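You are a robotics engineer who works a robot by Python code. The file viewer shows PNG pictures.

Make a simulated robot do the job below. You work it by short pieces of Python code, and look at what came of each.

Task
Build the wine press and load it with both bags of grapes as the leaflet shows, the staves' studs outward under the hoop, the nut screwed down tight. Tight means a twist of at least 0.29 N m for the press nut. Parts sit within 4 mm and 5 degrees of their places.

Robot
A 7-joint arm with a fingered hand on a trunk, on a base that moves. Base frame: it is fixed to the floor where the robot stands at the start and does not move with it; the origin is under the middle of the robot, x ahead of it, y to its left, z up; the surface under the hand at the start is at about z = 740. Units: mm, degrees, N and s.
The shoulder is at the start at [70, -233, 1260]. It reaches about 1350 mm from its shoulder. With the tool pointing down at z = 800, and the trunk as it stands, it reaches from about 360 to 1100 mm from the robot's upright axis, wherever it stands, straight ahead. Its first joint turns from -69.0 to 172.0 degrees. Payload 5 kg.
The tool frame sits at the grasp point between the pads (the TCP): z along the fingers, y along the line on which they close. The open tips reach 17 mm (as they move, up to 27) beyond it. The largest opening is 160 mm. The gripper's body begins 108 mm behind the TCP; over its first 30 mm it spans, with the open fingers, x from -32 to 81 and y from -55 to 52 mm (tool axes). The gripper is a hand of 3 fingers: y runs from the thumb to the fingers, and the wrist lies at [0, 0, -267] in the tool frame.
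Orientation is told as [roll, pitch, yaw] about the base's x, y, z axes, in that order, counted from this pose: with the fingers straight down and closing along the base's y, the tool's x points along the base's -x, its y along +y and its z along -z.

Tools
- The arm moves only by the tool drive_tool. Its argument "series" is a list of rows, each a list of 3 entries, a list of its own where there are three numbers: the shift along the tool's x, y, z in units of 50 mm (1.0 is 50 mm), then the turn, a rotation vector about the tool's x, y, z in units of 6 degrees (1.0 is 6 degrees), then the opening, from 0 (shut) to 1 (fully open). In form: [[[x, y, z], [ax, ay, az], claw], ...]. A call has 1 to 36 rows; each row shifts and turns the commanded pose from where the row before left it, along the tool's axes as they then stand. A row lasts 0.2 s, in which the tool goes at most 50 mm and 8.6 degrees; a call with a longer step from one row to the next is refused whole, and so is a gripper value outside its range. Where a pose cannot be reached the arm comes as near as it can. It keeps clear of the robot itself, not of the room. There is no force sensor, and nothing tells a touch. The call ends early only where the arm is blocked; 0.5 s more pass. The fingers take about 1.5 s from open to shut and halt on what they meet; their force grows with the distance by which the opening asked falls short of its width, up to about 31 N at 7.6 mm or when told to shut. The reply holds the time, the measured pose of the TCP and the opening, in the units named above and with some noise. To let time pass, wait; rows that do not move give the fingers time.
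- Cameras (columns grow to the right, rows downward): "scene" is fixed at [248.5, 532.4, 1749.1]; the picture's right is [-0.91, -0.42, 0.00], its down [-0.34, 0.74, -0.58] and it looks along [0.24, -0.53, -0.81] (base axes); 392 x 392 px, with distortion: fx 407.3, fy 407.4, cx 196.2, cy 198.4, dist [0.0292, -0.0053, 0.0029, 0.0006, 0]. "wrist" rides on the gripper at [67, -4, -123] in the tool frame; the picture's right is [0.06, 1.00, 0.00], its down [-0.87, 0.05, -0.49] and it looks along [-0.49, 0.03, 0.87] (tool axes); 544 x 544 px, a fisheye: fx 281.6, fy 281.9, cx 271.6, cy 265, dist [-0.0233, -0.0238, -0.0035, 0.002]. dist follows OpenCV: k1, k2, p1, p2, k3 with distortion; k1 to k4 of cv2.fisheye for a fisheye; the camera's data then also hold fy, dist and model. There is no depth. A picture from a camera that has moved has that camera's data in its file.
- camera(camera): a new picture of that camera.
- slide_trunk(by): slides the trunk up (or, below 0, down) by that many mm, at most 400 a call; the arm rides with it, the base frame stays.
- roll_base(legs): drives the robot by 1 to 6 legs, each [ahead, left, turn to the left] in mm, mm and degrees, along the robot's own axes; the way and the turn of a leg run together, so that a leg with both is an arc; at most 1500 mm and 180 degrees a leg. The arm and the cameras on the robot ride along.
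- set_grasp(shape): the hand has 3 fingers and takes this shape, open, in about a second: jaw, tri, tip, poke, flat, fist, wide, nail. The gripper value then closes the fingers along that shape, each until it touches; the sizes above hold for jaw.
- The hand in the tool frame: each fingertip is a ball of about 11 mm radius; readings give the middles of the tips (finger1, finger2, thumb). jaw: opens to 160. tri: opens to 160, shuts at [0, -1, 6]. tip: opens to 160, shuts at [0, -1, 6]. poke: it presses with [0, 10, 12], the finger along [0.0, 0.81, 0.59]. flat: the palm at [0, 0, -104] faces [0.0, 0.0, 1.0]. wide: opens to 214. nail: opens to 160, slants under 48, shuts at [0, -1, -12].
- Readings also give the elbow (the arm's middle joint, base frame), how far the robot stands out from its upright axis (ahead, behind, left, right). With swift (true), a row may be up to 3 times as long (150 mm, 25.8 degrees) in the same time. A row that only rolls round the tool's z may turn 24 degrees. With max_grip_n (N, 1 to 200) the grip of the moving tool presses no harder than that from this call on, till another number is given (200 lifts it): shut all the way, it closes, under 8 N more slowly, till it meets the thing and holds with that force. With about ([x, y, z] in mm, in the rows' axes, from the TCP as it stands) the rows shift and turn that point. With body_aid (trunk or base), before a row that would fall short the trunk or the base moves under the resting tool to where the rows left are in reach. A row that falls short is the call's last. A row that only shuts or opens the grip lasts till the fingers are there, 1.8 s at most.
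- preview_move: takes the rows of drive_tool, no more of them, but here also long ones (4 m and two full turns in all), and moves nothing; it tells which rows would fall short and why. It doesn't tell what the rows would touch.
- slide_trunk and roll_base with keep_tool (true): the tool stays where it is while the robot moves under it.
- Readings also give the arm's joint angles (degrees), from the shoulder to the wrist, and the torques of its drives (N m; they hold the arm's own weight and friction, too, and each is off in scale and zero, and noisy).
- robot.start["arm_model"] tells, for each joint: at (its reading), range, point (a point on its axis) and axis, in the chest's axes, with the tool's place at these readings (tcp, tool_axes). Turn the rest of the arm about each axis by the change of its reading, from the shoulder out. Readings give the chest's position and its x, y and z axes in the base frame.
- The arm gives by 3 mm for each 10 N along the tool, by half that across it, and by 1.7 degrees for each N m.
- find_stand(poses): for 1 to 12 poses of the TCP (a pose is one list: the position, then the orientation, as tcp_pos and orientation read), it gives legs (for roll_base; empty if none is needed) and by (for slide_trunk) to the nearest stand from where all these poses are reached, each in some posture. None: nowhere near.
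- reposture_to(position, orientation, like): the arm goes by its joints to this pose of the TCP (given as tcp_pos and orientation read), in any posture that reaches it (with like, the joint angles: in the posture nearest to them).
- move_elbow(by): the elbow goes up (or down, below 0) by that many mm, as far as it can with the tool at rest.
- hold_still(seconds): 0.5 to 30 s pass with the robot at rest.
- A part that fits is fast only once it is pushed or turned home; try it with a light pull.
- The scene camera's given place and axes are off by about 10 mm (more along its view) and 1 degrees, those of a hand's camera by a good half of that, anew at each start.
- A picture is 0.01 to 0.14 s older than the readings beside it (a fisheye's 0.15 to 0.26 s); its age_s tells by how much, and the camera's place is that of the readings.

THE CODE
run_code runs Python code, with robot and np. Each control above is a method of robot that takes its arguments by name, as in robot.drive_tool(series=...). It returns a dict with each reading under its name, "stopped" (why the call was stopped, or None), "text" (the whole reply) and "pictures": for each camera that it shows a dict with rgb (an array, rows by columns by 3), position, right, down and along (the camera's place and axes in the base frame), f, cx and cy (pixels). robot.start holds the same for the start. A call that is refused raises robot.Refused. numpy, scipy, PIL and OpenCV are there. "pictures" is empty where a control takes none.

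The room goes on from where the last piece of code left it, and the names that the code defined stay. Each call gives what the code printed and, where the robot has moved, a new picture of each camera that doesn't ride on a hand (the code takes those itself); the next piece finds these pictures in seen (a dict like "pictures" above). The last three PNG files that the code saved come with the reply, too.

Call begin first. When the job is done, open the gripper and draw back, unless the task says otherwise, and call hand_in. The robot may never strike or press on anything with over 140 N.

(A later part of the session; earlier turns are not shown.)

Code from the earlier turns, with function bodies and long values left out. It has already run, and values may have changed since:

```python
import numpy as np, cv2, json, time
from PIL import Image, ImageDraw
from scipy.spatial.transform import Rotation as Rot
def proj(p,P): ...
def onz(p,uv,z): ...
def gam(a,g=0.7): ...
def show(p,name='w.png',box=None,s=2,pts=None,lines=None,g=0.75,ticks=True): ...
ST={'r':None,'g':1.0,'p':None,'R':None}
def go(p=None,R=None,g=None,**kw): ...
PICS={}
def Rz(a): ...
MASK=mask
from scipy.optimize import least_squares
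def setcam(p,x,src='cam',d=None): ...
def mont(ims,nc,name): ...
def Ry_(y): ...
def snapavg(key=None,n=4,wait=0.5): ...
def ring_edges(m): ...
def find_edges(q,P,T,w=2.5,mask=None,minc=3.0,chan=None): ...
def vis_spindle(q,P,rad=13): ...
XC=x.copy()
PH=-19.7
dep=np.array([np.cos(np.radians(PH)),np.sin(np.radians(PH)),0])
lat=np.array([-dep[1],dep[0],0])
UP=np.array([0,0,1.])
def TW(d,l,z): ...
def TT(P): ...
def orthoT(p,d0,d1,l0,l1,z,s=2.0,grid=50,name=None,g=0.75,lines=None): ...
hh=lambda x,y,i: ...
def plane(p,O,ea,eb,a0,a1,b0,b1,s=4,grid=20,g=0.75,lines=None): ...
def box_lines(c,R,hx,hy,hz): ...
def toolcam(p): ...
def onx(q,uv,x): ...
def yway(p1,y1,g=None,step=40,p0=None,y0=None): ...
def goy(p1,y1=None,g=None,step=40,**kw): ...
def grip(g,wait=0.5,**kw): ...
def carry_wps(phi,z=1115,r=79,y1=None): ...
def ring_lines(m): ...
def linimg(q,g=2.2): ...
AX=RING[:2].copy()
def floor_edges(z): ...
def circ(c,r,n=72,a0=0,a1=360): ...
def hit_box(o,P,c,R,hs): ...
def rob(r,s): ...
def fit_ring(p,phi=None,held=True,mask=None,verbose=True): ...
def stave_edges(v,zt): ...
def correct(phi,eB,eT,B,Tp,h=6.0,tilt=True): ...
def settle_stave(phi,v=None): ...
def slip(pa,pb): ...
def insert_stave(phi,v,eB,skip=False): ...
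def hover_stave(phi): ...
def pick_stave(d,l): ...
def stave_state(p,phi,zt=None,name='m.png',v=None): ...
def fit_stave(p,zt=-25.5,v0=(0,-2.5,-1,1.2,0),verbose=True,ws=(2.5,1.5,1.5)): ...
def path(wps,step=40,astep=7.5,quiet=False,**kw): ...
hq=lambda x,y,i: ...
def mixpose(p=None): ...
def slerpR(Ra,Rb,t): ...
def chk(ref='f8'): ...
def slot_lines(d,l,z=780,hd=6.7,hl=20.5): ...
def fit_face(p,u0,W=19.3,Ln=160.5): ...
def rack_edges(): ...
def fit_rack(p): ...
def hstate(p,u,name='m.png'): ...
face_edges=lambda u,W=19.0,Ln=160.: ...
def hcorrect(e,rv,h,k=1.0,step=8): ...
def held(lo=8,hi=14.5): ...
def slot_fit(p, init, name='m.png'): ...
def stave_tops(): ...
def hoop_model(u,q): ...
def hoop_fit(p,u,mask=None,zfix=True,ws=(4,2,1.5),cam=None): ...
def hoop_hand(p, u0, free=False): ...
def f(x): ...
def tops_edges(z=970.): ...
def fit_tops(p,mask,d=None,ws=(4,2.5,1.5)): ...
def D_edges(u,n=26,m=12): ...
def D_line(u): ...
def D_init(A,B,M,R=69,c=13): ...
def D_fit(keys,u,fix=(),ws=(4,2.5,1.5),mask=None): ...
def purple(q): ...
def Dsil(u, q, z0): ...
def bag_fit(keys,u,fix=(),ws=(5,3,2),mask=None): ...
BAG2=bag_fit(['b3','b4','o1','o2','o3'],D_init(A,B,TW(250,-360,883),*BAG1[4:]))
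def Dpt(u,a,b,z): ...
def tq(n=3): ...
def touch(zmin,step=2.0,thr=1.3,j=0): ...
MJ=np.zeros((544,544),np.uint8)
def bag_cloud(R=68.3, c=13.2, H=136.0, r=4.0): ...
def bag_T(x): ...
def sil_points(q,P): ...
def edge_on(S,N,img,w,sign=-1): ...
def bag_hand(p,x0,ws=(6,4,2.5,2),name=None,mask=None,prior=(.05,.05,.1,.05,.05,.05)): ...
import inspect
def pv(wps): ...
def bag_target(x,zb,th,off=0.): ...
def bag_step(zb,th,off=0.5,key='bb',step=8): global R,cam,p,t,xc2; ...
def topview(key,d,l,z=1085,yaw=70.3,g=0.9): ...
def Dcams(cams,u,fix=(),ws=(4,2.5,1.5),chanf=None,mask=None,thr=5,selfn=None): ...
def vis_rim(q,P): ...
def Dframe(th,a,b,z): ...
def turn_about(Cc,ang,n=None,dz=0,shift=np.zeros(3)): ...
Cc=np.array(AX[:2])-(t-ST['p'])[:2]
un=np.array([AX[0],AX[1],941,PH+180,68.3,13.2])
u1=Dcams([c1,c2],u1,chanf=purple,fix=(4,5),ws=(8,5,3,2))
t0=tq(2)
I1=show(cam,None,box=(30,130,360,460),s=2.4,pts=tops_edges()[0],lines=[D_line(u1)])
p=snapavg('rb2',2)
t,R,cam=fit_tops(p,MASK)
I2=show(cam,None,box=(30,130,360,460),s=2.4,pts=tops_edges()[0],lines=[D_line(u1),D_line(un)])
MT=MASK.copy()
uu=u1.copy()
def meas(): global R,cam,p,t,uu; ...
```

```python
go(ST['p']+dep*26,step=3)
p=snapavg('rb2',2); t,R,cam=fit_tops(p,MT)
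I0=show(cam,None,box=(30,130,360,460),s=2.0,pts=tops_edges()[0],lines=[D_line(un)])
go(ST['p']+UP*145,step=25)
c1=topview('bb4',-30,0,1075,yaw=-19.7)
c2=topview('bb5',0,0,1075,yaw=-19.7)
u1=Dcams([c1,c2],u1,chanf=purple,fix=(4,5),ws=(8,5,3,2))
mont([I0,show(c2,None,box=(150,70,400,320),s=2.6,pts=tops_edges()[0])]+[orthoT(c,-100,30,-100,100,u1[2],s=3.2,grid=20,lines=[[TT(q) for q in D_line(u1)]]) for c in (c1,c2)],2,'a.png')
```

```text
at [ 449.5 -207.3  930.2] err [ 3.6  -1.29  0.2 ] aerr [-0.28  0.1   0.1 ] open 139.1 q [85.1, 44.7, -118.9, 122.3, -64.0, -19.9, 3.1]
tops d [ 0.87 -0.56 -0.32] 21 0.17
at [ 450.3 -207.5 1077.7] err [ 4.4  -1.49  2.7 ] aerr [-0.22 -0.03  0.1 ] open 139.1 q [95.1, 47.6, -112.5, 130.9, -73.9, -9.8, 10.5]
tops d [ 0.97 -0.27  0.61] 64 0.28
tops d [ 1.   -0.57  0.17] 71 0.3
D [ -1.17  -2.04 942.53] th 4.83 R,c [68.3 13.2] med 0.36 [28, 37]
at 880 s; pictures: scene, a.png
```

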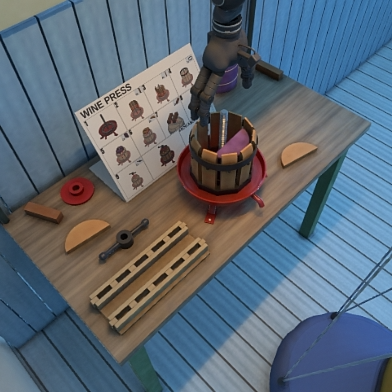

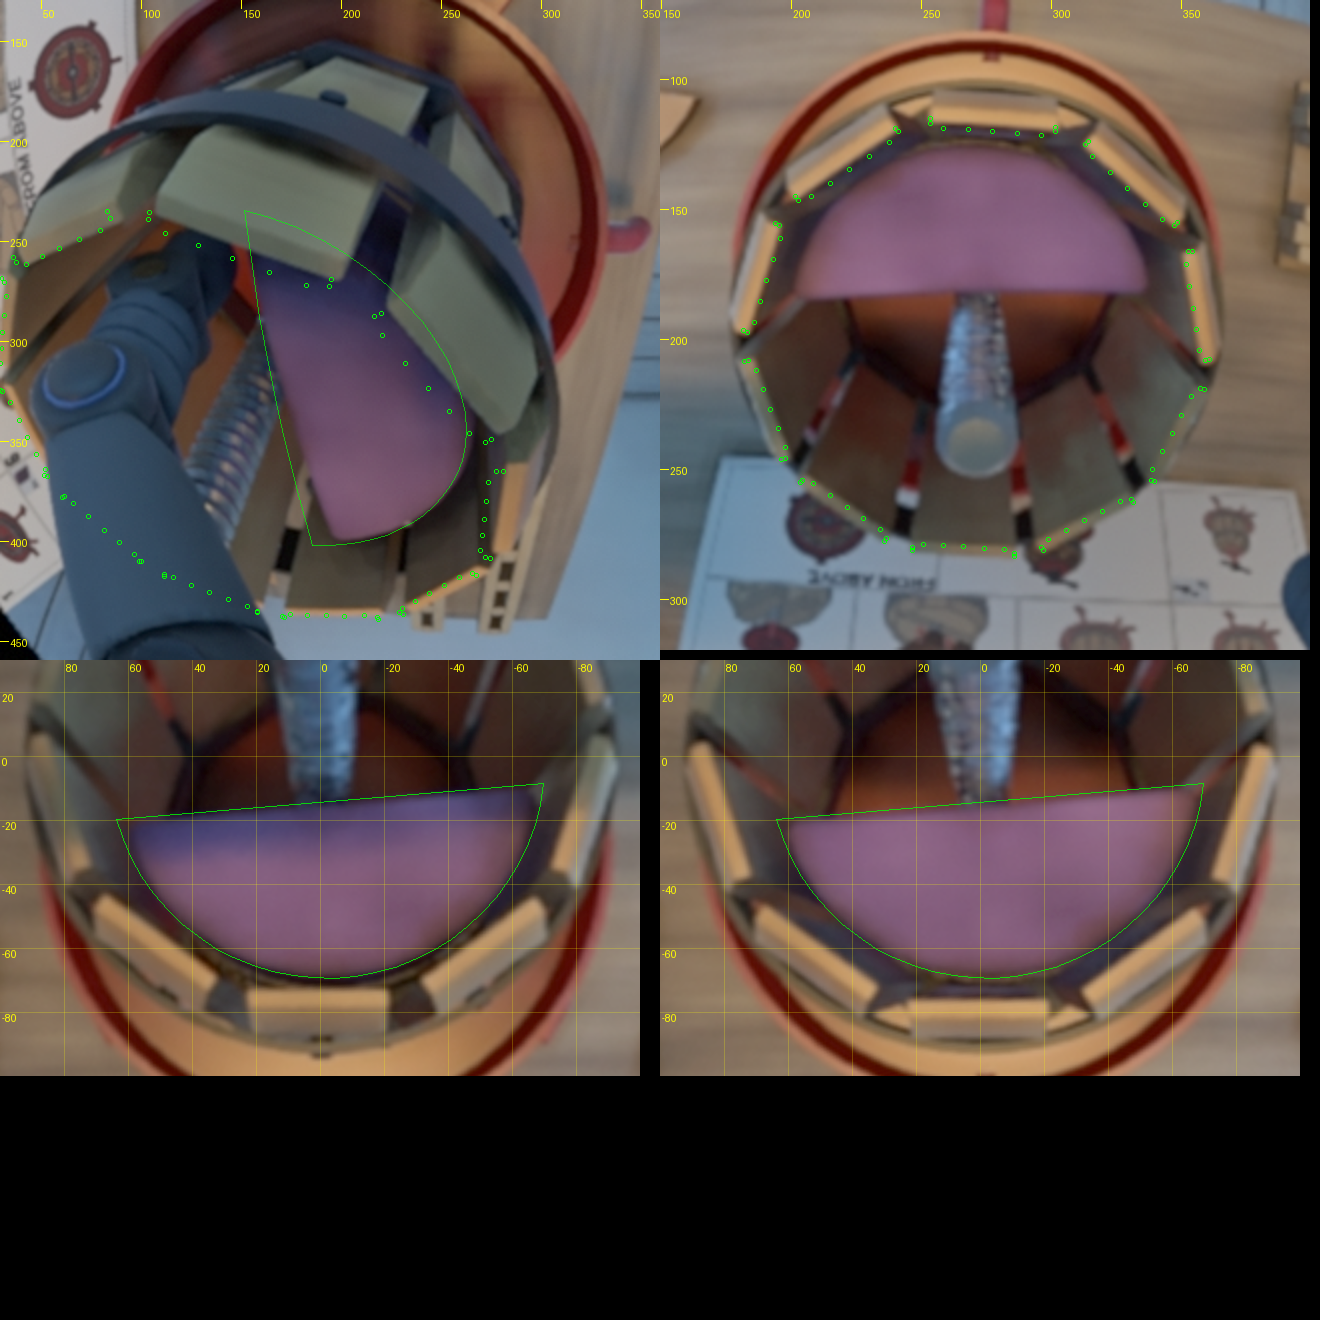

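```python
def hover_top(th,a=34,b=8,zc=941,off=np.zeros(3),flip=False):
    global t,R,cam,p
    yw=th-180 if not flip else th
    yw=(yw+85)%360-85
    goy(Dframe(th,a,b,1075)+off,yw,g=38/160,quiet=True)
    go(Dframe(th,a,b,1000)+off,Rot.from_rotvec(ST['R']@[-1.5,0,0],degrees=True).as_matrix()@ST['R'],step=20,quiet=True)
    p=snapavg('rb0',2); t,R,cam=fit_tops(p,MJ)
    go(Dframe(th,a,b,zc+24)+off-(t-ST['p']),step=10,quiet=True)
    p=snapavg('rb1',2); t,R,cam=fit_tops(p,MJ)
    for q in ST['r']['fingertips']: print(Rz(-th)@(t+R@np.array(q)-[AX[0],AX[1],0]))
def press_down(F=5.5,n=10,step=1.5):
    global t0
    t0=tq(2)
    for i in range(n):
        go(ST['p']-UP*step,quiet=True); dt=tq(1)-t0
        if dt[2]<-F or dt[0]<-F: break
    print(ST['p'][2].round(1),dt.round(2))
def flat_meas(cam,u,z=941,bs=np.linspace(-24,24,17),ws=(9,3)):
    u=u.copy()
    for w in ws:
        P=np.array([Dpt(u,u[5],b,z) for b in bs]); T=np.tile(Rz(u[3])@[0,1.,0],(len(bs),1))
        e,n,ok,g=find_edges(cam,P,T,w,MJ,5,chan=purple(cam))
        X=np.array([onz(cam,*q,z) for q in e[ok]]) if 0 else np.array([onz(cam,q,z) for q in e[ok]])
        Y=(X-[u[0],u[1],z])@Rz(u[3]); s=least_squares(lambda k:rob(Y[:,0]-k[0]-k[1]*Y[:,1],.4),[np.median(Y[:,0]),0]).x
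        u[:2]+=(Rz(u[3])@[s[0]-u[5],0,0])[:2]; u[3]-=np.degrees(np.arctan(s[1]))
    return u,ok.sum()
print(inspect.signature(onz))
th=PH+180+4.8
hover_top(th)
press_down(5.5)
p=snapavg('rb2',2); t,R,cam=fit_tops(p,MJ)
show(cam,'a.png',box=(140,140,410,410),s=3,pts=tops_edges()[0],lines=[D_line(u1)])
```

```text
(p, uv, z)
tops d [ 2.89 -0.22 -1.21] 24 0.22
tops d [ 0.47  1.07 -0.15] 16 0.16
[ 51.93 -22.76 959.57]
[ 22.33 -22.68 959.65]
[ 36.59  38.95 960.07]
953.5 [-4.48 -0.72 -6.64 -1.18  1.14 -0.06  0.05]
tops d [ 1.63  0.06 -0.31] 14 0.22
at 894 s; pictures: scene, a.png
```

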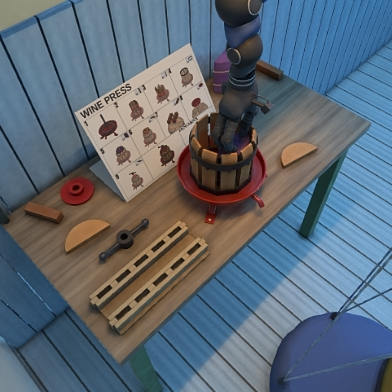

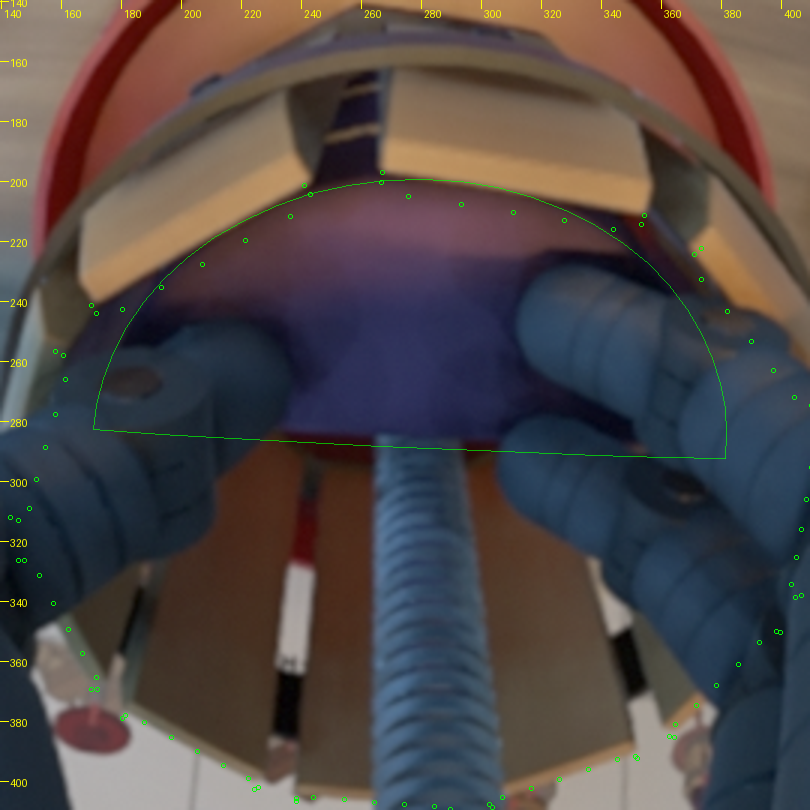

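```python
def camx(p,d=(1,-0.5,0.5)): return setcam(p,XC,'mix',np.r_[d,0,0,0])
uu=u1.copy()
def fm():
    global uu,p,cam
    p=snapavg('rb2',2); cam=camx(p); uu,n=flat_meas(cam,uu,bs=np.r_[np.linspace(-14,22,13)])
    t,R=mixpose(p)
    print('ang',round((uu[3]-PH+90)%180-90,2),'c',TT(uu[:3]).round(1),n,'TCP',TT(t).round(1),(np.array(ST['r']['joint torques'])-t0).round(2))
fm()
Cc=np.array(AX[:2])-(mixpose(p)[0]-ST['p'])[:2]
import io,contextlib
for i in range(6):
    with contextlib.redirect_stdout(io.StringIO()): turn_about(Cc,-1.5,n=2,shift=lat*1.3)
    Cc=Cc+lat[:2]*1.3
    fm()
    if (uu[3]-PH+90)%180-90<0.5: break
show(cam,'a.png',box=(140,140,410,410),s=3,pts=tops_edges()[0],lines=[D_line(uu)])
```

```text
Traceback (most recent call last):
  File "code137", line 9, in <module>
    fm()
    ~~^^
  File "code137", line 6, in fm
    p=snapavg('rb2',2); cam=camx(p); uu,n=flat_meas(cam,uu,bs=np.r_[np.linspace(-14,22,13)])
                                          ~~~~~~~~~^^^^^^^^^^^^^^^^^^^^^^^^^^^^^^^^^^^^^^^^^
  File "code136", line 25, in flat_meas
    Y=(X-[u[0],u[1],z])@Rz(u[3]); s=least_squares(lambda k:rob(Y[:,0]-k[0]-k[1]*Y[:,1],.4),[np.median(Y[:,0]),0]).x
                                    ~~~~~~~~~~~~~^^^^^^^^^^^^^^^^^^^^^^^^^^^^^^^^^^^^^^^^^^^^^^^^^^^^^^^^^^^^^^^^
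  File "code136", line 25, in <lambda>
    Y=(X-[u[0],u[1],z])@Rz(u[3]); s=least_squares(lambda k:rob(Y[:,0]-k[0]-k[1]*Y[:,1],.4),[np.median(Y[:,0]),0]).x
                                                                                ~^^^^^
IndexError: index 1 is out of bounds for axis 1 with size 1
at 895 s; pictures: scene
```

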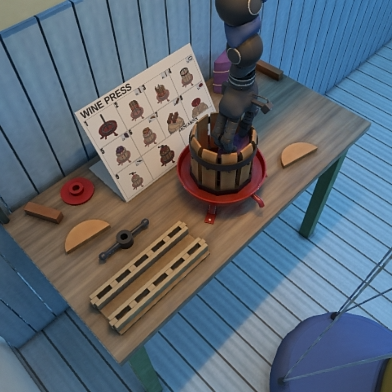

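```python
def flat_meas(cam,u,z=941,bs=np.linspace(-24,24,17),ws=(9,3),mask=None,chanf=None):
    u=u.copy(); mask=np.ones_like(MASK) if mask is None else mask
    for w in ws:
        P=np.array([Dpt(u,u[5],b,z) for b in bs]); T=np.tile(Rz(u[3])@[0,1.,0],(len(bs),1))
        e,n,ok,g=find_edges(cam,P,T,w,mask,5,chan=(chanf or purple)(cam))
        if ok.sum()<4: return u,0
        X=np.array([np.ravel(onz(cam,q,z)) for q in e[ok]])
        Y=(X-[u[0],u[1],z])@Rz(u[3]); s=least_squares(lambda k:rob(Y[:,0]-k[0]-k[1]*Y[:,1],.4),[np.median(Y[:,0]),0]).x
        u[:2]+=(Rz(u[3])@[s[0]-u[5],0,0])[:2]; u[3]-=np.degrees(np.arctan(s[1]))
    return u,ok.sum()
uu=u1.copy(); fm()
show(cam,'a.png',box=(140,140,410,410),s=3,lines=[D_line(uu)],pts=np.array([Dpt(uu,uu[5],b,941) for b in np.linspace(-14,22,13)]))
```

```text
ang 6.31 c [ -1.9  -2.1 942.5] 13 TCP [-36.4 -11.1 959.8] [-4.38 -0.42 -6.18 -0.82  0.76  0.01  0.  ]
at 895 s; pictures: scene, a.png
```

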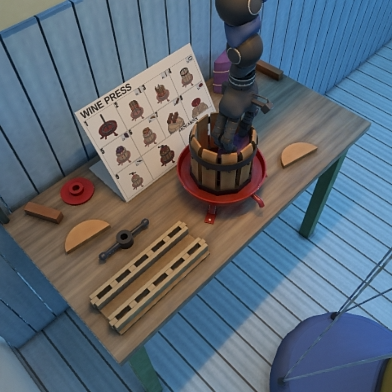

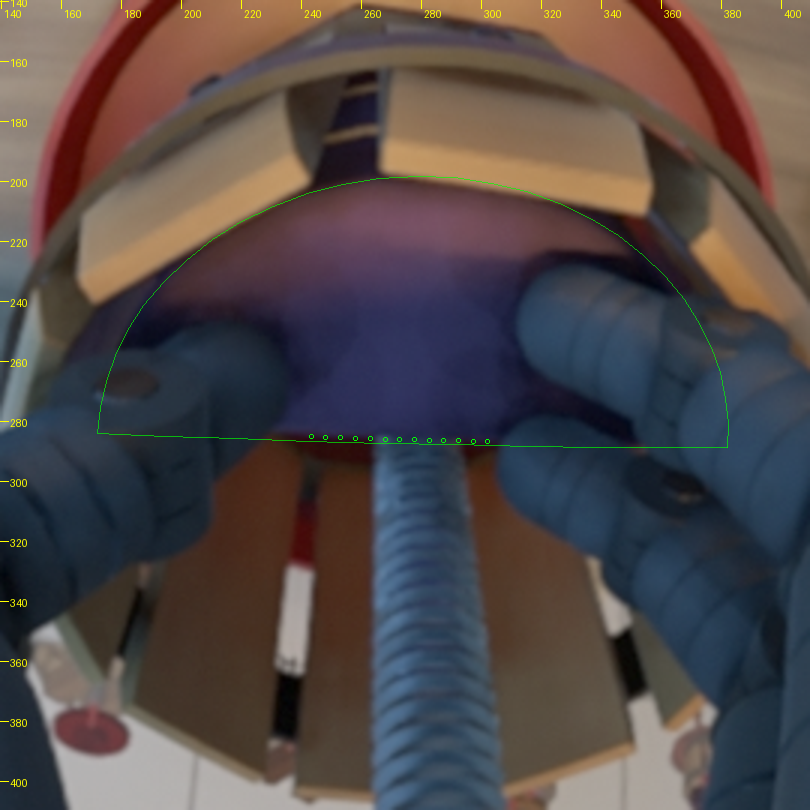

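```python
Cc=np.array(AX[:2])-(mixpose(p)[0]-ST['p'])[:2]
for i in range(6):
    with contextlib.redirect_stdout(io.StringIO()): turn_about(Cc,-1.5,n=2,shift=lat*1.3)
    Cc=Cc+lat[:2]*1.3
    fm()
    if (uu[3]-PH+90)%180-90<1.5: break
show(cam,'a.png',box=(140,140,410,410),s=3,lines=[D_line(uu)])
```

```text
Traceback (most recent call last):
  File "code139", line 4, in <module>
    with contextlib.redirect_stdout(io.StringIO()): turn_about(Cc,-1.5,n=2,shift=lat*1.3)
         ^^^^^^^^^^
NameError: name 'contextlib' is not defined. Did you forget to import 'contextlib'?
at 895 s; pictures: none, as the robot has not moved
```

```python
import io,contextlib
Cc=np.array(AX[:2])-(mixpose(p)[0]-ST['p'])[:2]
for i in range(6):
    with contextlib.redirect_stdout(io.StringIO()): turn_about(Cc,-1.5,n=2,shift=lat*1.3)
    Cc=Cc+lat[:2]*1.3
    fm()
    if (uu[3]-PH+90)%180-90<1.5: break
show(cam,'a.png',box=(140,140,410,410),s=3,lines=[D_line(uu)])
```

```text
ang 6.68 c [ -1.4  -2.  942.5] 13 TCP [-35.1  -7.9 959.6] [-4.78  0.39 -5.8  -0.51  1.68  0.01  0.05]
ang 6.5 c [ -3.   -2.2 942.5] 13 TCP [-35.9  -7.3 958.8] [-3.98 -1.26 -3.34  0.03  2.74  0.26  0.06]
ang 5.19 c [ -2.3  -2.1 942.5] 13 TCP [-35.9  -4.3 959.5] [-3.25 -0.48 -3.08 -0.4   1.94 -0.05 -0.03]
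ang 6.43 c [ -3.1  -2.2 942.5] 12 TCP [-35.7  -2.3 959.2] [-3.41 -0.94 -4.39 -0.02  1.25  0.21  0.05]
ang 7.93 c [ -4.4  -2.4 942.5] 12 TCP [-35.7   0.2 958.6] [-4.5  -1.01 -5.21  0.09  1.8   0.19  0.09]
ang 5.72 c [ -2.8  -2.1 942.5] 12 TCP [-35.5   1.  959. ] [-3.64 -1.38 -4.13  0.12  2.08  0.2   0.03]
at 903 s; pictures: scene, a.png
```

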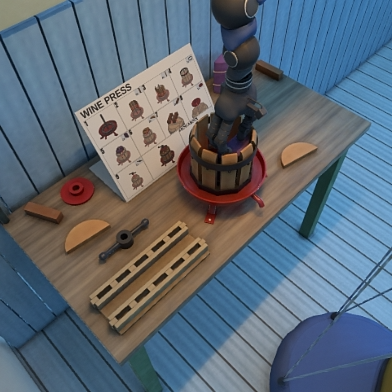

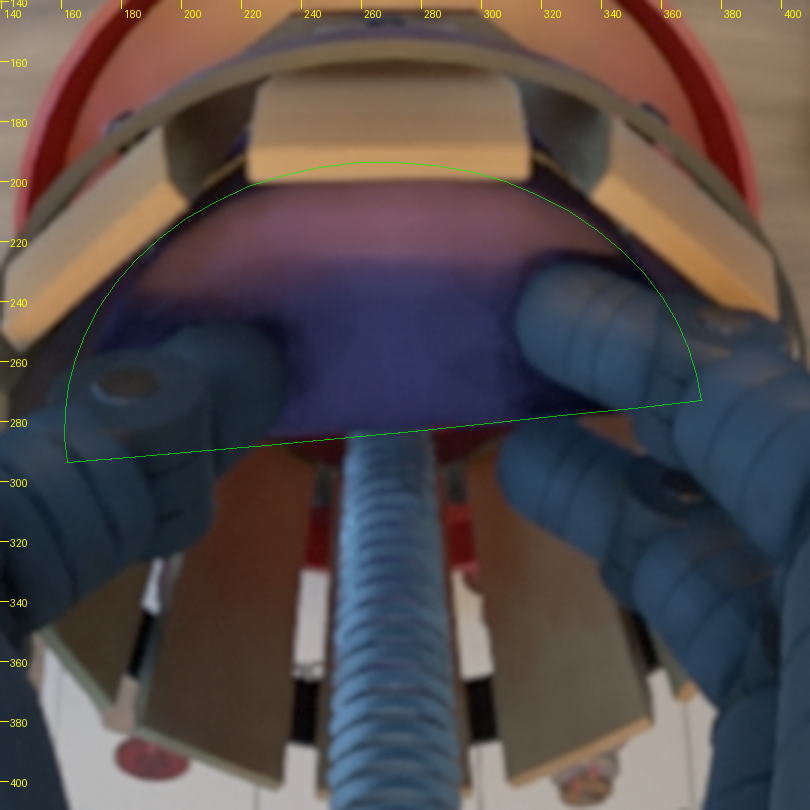

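```python
go(ST['p']+UP*10,step=3)
go(ST['p']+UP*110,step=25)
def topview2(key,d,l,z=1075,yaw=-19.7,g=0.9):
    goy(TW(d,l,z),yaw,g=g,quiet=True); p=snapavg(key,3); cam=camx(p); PICS[key+'_c']=cam; return cam
c1=topview2('bb4',-30,0)
c2=topview2('bb5',30,0)
c3=topview2('bb6',70,0)
u1=Dcams([c1,c2,c3],u1,chanf=purple,fix=(4,5),ws=(8,5,3,2))
mont([show(c3,None,box=(150,20,400,270),s=2.6,pts=tops_edges()[0]),show(c2,None,box=(150,70,400,320),s=2.6,pts=tops_edges()[0])]+[orthoT(c,-100,100,-100,100,u1[2],s=3.2,grid=20,lines=[[TT(q) for q in D_line(u1)]]) for c in (c3,c2)],2,'a.png')
```

```text
at [ 499.  -174.8  965.1] err [3.87 0.04 1.63] aerr [-0.22 -0.01  0.1 ] open 37.5 q [86.9, 42.1, -115.2, 119.2, -65.7, -15.6, 97.6]
at [ 499.5 -174.2 1074.8] err [4.37 0.64 1.33] aerr [-0.22 -0.01  0.1 ] open 37.9 q [96.5, 43.9, -111.3, 125.9, -72.5, -6.6, 103.4]
D [ -1.64   1.64 940.98] th 2.9 R,c [68.3 13.2] med 0.36 [24, 38, 38]
at 910 s; pictures: scene, a.png
```

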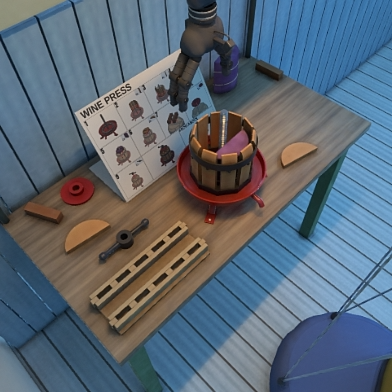

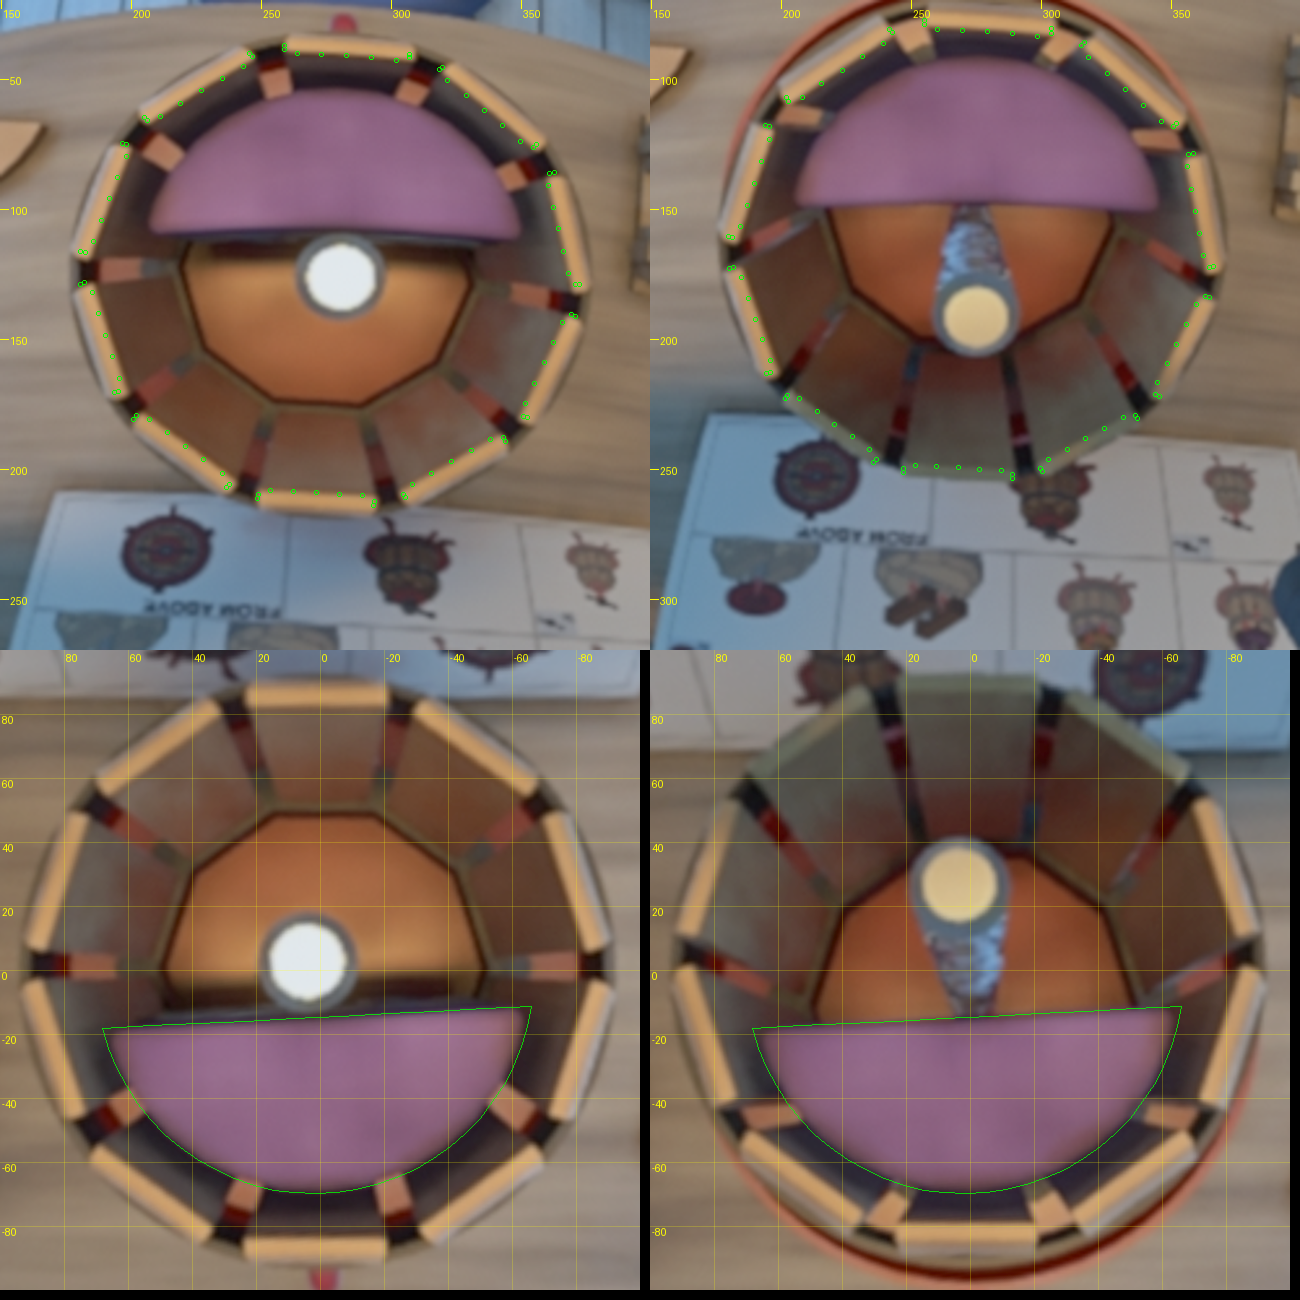

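```python
BAG1F=u1.copy()
print(pv([(TW(70,0,1100),Ry_(-19.7),0.4),(TW(60,-200,1100),Ry_(30),0.4),(TW(200,-330,1020),Ry_(85),0.4),(TW(290,-330,880),Ry_(85),0.4)]))
goy(TW(50,0,1100),-19.7,g=0.9); goy(TW(50,-220,1100),30); goy(TW(190,-330,1030),85)
p=snapavg('g2a',3); cA=camx(p,(0,0,0))
goy(TW(220,-280,980),85)
p=snapavg('g2b',3); cB=camx(p,(0,0,0))
BAG2=np.array(BAG2,float)
def fence_lines(d): return [np.array([TW(d,l,z) for l in np.linspace(-560,-180,30)]) for z in (740,880)]
mont([show(c,None,s=1.7,lines=[D_line(BAG2)]+fence_lines(372)) for c in (cA,cB)],2,'a.png')
```

```text
every row is in reach
at [ 580.2 -207.1 1099.4] err [ 1.01  0.43 -0.6 ] aerr [-0.13 -0.06 -0.1 ] open 143.8 q [102.3, 43.0, -114.5, 116.1, -71.9, 0.7, 90.6]
at [ 509.8 -417.3 1101. ] err [ 4.77 -2.64  1.  ] aerr [ 0.01 -0.22  0.4 ] open 143.8 q [108.5, 65.6, -122.0, 120.2, -73.3, -1.4, 21.5]
at [ 604.7 -564.4 1034.5] err [4.94 1.01 4.5 ] aerr [0.01 0.1  0.1 ] open 143.8 q [104.5, 65.3, -125.0, 96.7, -67.8, 3.2, -55.4]
at [ 651.9 -527.6  981.8] err [7.04 0.85 1.8 ] aerr [ 0.1  -0.01  0.1 ] open 143.8 q [98.1, 58.4, -123.8, 90.9, -63.1, 3.5, -53.4]
at 918 s; pictures: scene, a.png
```

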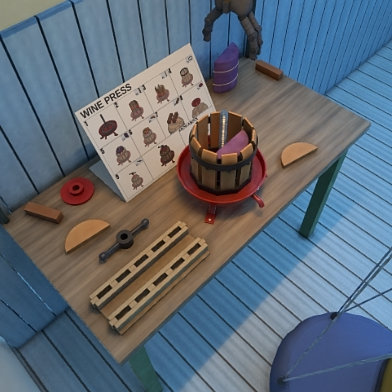

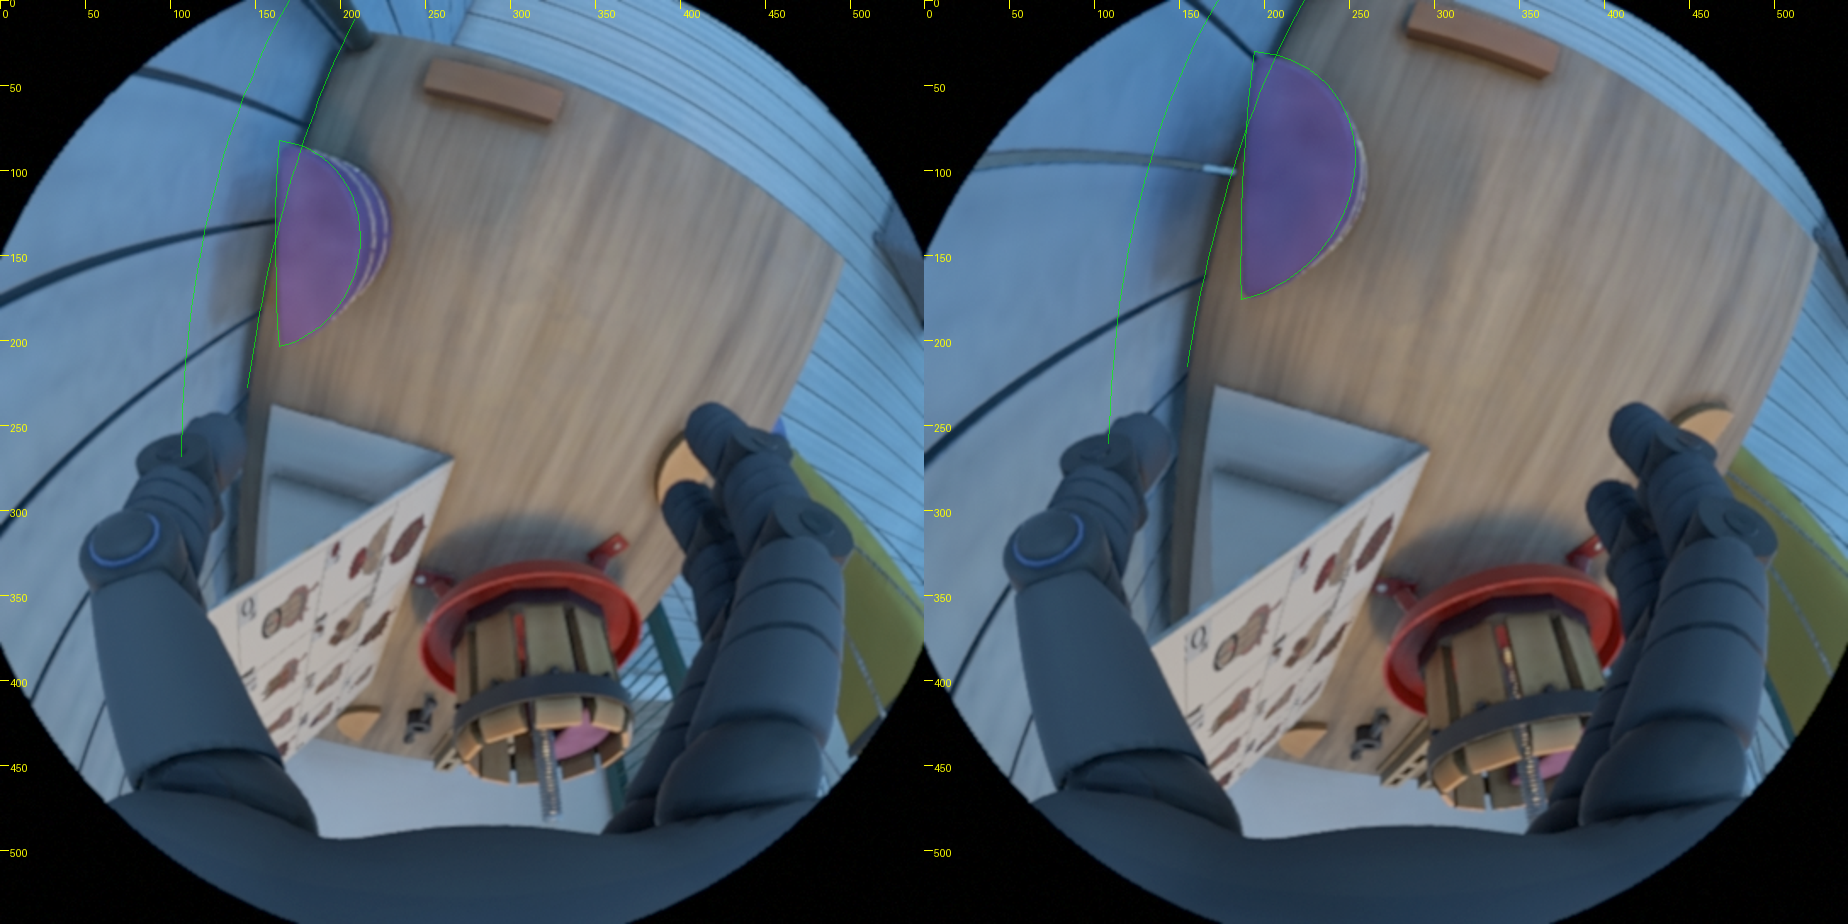

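```python
def wallortho(c,d,l0=-520,l1=-200,z0=740,z1=1100,s=2):
    ls=np.arange(l1,l0,-1/s); zs=np.arange(z1,z0,-1/s); Z,L=np.meshgrid(zs,ls,indexing='ij')
    P=TW(d,0,0)+L.reshape(-1,1)*lat+Z.reshape(-1,1)*UP
    uv=proj(c,P).astype(np.float32).reshape(len(zs),len(ls),2)
    return cv2.remap(c['rgb'],uv[...,0],uv[...,1],cv2.INTER_CUBIC),ls,zs
for d in (365,372,380,390,400):
    out=[]
    for c in (cA,cB):
        I,ls,zs=wallortho(c,d); prof=I[(zs>900)&(zs<1000)].astype(float).mean((0,2)); pr=cv2.GaussianBlur(prof[None],(0,0),3)[0]-cv2.GaussianBlur(prof[None],(0,0),25)[0]
        idx=[i for i in range(1,len(pr)-1) if pr[i]<pr[i-1] and pr[i]<pr[i+1] and pr[i]<-4]
        out.append(ls[idx])
    print(d,out)
mont([Image.fromarray(gam(wallortho(c,378)[0],.75)) for c in (cA,cB)],2,'a.png')
```

```text
365 [array([-265. , -351. , -437.5, -512.5]), array([-263. , -346.5, -430.5, -438.5])]
372 [array([-209.5, -258.5, -349. , -439.5, -513. ]), array([-257.5, -346.5, -435.5])]
380 [array([-202. , -251.5, -346. , -441.5, -514.5]), array([-252. , -347. , -439.5])]
390 [array([-242.5, -343. , -444.5, -516. ]), array([-244.5, -347. , -440. ])]
400 [array([-233. , -339.5, -447. , -511. ]), array([-237. , -347.5, -433.5])]
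at 918 s; pictures: a.png
```

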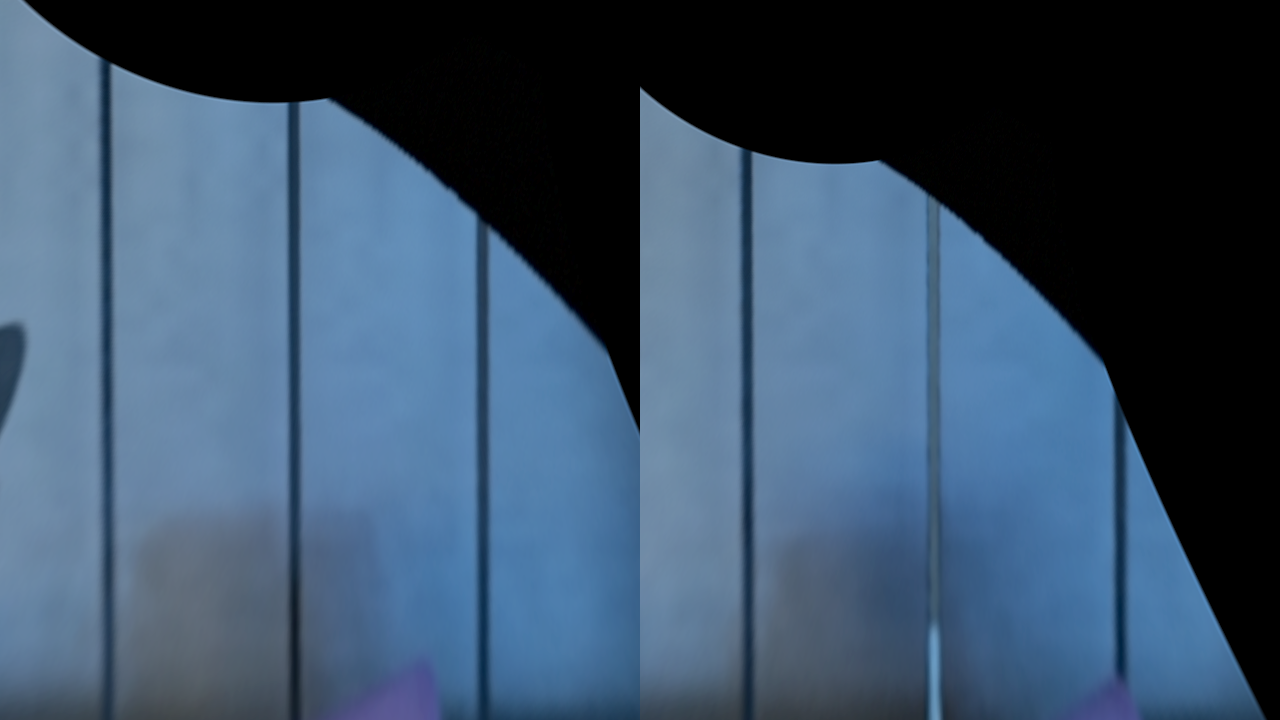

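```python
B2=bag_fit(['g2a','g2b'],BAG2,fix=(4,5))
yw=B2[3]-90; print(yw)
Pg=Dpt(B2,40,-26,869)
print(TT(Pg))
print(pv([(Pg+UP*60-dep*25,Ry_(yw),66/160),(Pg+UP*40,Ry_(yw),66/160),(Pg,Ry_(yw),66/160)]))
goy(Pg+UP*60-dep*30,yw,g=66/160,step=20)
p=snapavg('g2c',3); t,R=mixpose(p); print(t-ST['p'])
B2=bag_fit(['g2a','g2b','g2c'],B2,fix=(4,5),mask=MJ)
show(camx(p,(0,0,0)),'a.png',s=1.7,lines=[D_line(B2)]+fence_lines(378))
```

```text
D [ 732.61 -628.58  872.71  174.94   69.52   15.16] [ 336.37 -344.68  872.71] th-table 194.6 med 0.3 [35, 33]
84.93563739154953
[ 291.1  -329.63  869.  ]
every row is in reach
at [ 669.6 -588.9  931.3] err [2.78 0.14 2.3 ] aerr [ 0.1  -0.01  0.16] open 64.7 q [93.2, 57.3, -124.4, 80.7, -58.9, 6.3, -60.9]
[ 3.93 -0.37  1.65]
D [ 732.39 -628.05  872.33  175.11   69.52   15.16] [ 335.98 -344.26  872.33] th-table 194.8 med 0.34 [34, 33, 37]
at 920 s; pictures: scene, a.png
```

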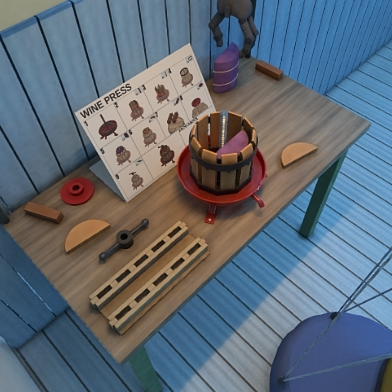

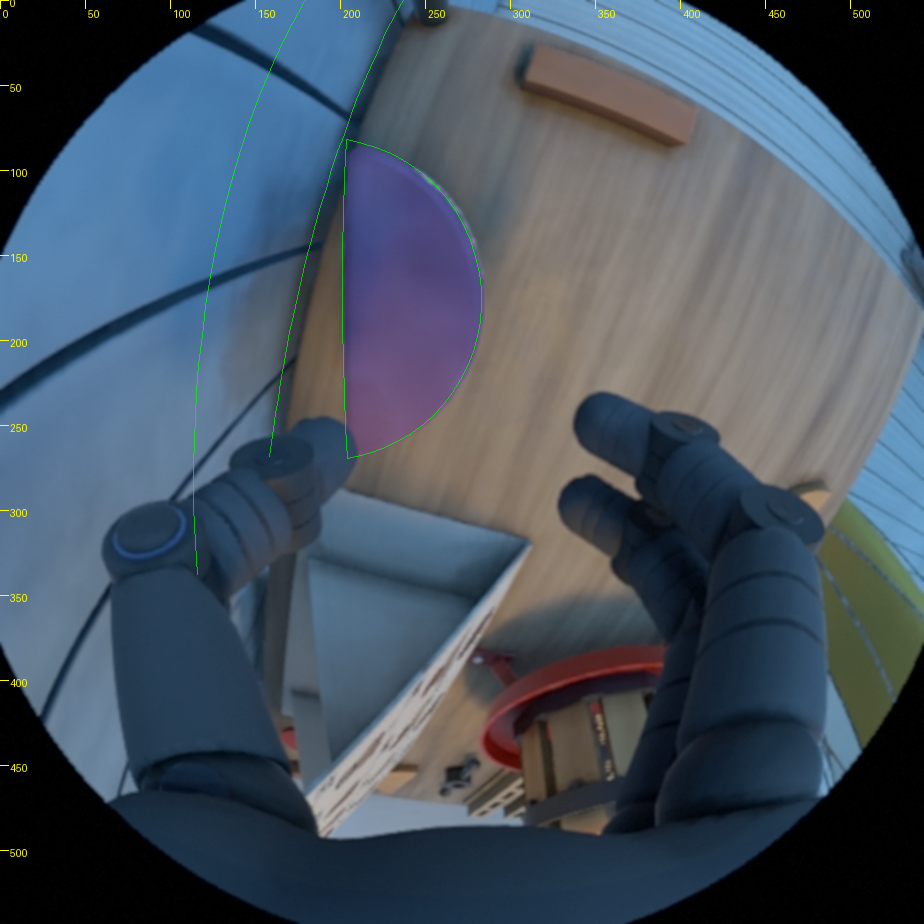

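```python
yw=B2[3]-90
dP=t-ST['p']
Pg=Dpt(B2,41.5,-26,869)
goy(Pg+UP*35-dep*12-dP,yw,step=10); t0=tq(2)
goy(Pg+UP*35-dP,yw,step=4); print((tq(2)-t0).round(2))
p=snapavg('g2d',2); t,R=mixpose(p); dP=t-ST['p']; print(dP)
goy(Pg+UP*30-dP,yw,step=4); goy(Pg-dP,yw,step=8); print((tq(2)-t0).round(2))
p=snapavg('g2e',3); t,R=mixpose(p); print(t-Pg)
# expected in-hand pose
xe=np.r_[R.T@(Dpt(B2,1.6,0,876)-t),0,0,0]; print(xe)
x2,I=bag_hand(p,xe)
mont([show(camx(p,(0,0,0)),None,s=1.5,lines=[D_line(B2)]),I],2,'a.png')
```

```text
at [ 682.3 -594.6  904.2] err [ 4.27 -0.41  1.85] aerr [ 0.11  0.09 -0.01] open 65.5 q [89.3, 55.0, -123.7, 76.0, -56.4, 7.1, -62.2]
at [ 693.8 -598.9  904.2] err [ 4.47 -0.67  1.85] aerr [ 0.11  0.09 -0.01] open 65.5 q [89.0, 54.0, -123.6, 73.8, -56.5, 8.2, -63.1]
[ 0.61 -0.   -0.46 -0.14  0.08  0.02 -0.02]
[ 4.67 -0.92  1.09]
at [ 692.7 -596.4  900.9] err [4.12 1.28 2.99] aerr [ 0.1  -0.01 -0.01] open 65.5 q [88.7, 54.0, -123.5, 73.9, -56.3, 8.0, -63.0]
at [ 691.5 -597.5  870.2] err [2.92 0.18 2.29] aerr [ 0.1  -0.01 -0.01] open 65.5 q [85.1, 53.1, -121.8, 71.5, -54.9, 7.5, -63.9]
[ 0.26  2.26 -1.11  0.02  0.    0.08 -0.05]
[-1.31  0.15  1.07]
[ 26.08 -41.19  -5.92   0.     0.     0.  ]
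bag top [ 24.53 -39.48 -10.57   6.91   1.47  -0.03] bottom [ 28.01 -55.84 124.39] n 68 med 0.3
at 929 s; pictures: scene, a.png
```

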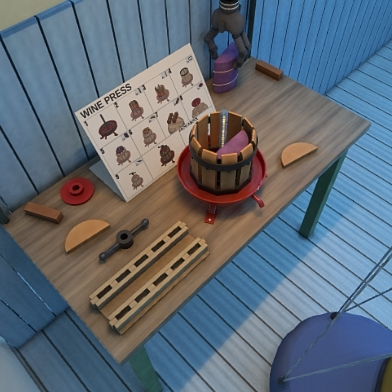

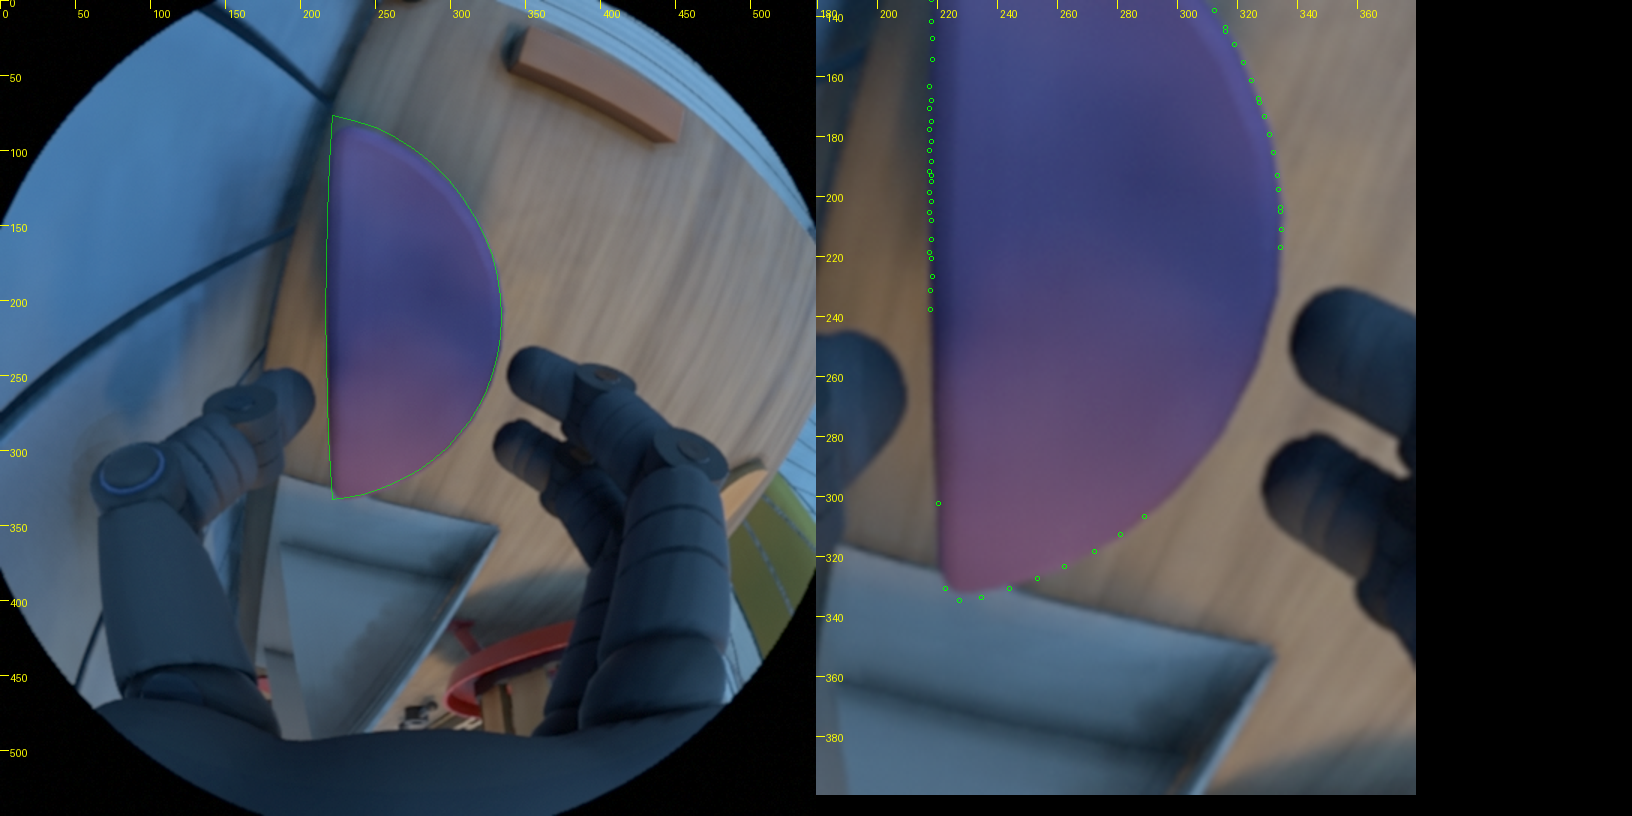

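```python
grip(44/160,wait=0.3); grip(35/160)
p=snapavg('g2f',2); x2,I=bag_hand(p,xe,prior=(.05,.05,.1,3,.05,.05))
goy(ST['p']+UP*14,step=4)
p=snapavg('g2g',2); x2,I2=bag_hand(p,x2,prior=(.05,.05,.1,3,.05,.05)); print(ST['r']['opening'])
mont([show(PICS['g2f'],None,box=(150,50,400,350),s=2.5),show(p,None,box=(150,50,400,350),s=2.5)],2,'a.png')
```

```text
Traceback (most recent call last):
  File "code146", line 2, in <module>
    grip(44/160,wait=0.3); grip(35/160)
    ~~~~^^^^^^^^^^^^^^^^^
  File "code27", line 12, in grip
    if wait: r=upd(robot.hold_still(seconds=wait))
                   ~~~~~~~~~~~~~~~~^^^^^^^^^^^^^^
Refused: 0.3 is not a number from 0.5 to 30
at 931 s; pictures: scene
```

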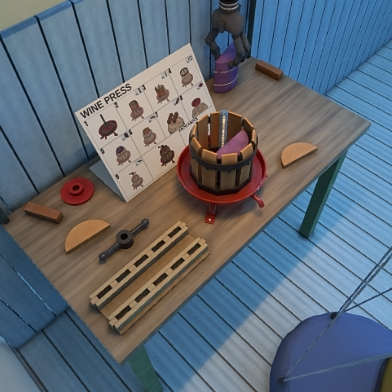

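```python
grip(35/160)
p=snapavg('g2f',2); x2,I=bag_hand(p,xe,prior=(.05,.05,.1,3,.05,.05))
goy(ST['p']+UP*14,step=4)
p=snapavg('g2g',2); x2,I2=bag_hand(p,x2,prior=(.05,.05,.1,3,.05,.05)); print(ST['r']['opening'])
mont([show(PICS['g2f'],None,box=(150,50,400,350),s=2.5),show(p,None,box=(150,50,400,350),s=2.5)],2,'a.png')
```

```text
open 43.2 [[15.1, 34.7, 6.5], [-15.0, 24.5, 3.2], [-0.1, -32.4, 4.6]] None
bag top [ 24.19 -38.61  -5.62   0.02  -0.96  -2.32] bottom [ 21.92 -38.61 130.36] n 66 med 0.26
at [ 693.5 -598.   884.5] err [ 4.92 -0.32  2.59] aerr [ 0.3  -0.03  0.09] open 43.1 q [86.2, 53.9, -121.5, 72.7, -56.0, 7.4, -63.9]
bag top [ 24.76 -38.64  -3.97   0.05  -4.23  -2.2 ] bottom [ 14.72 -38.56 131.66] n 64 med 0.25
43.1
at 934 s; pictures: scene, a.png
```

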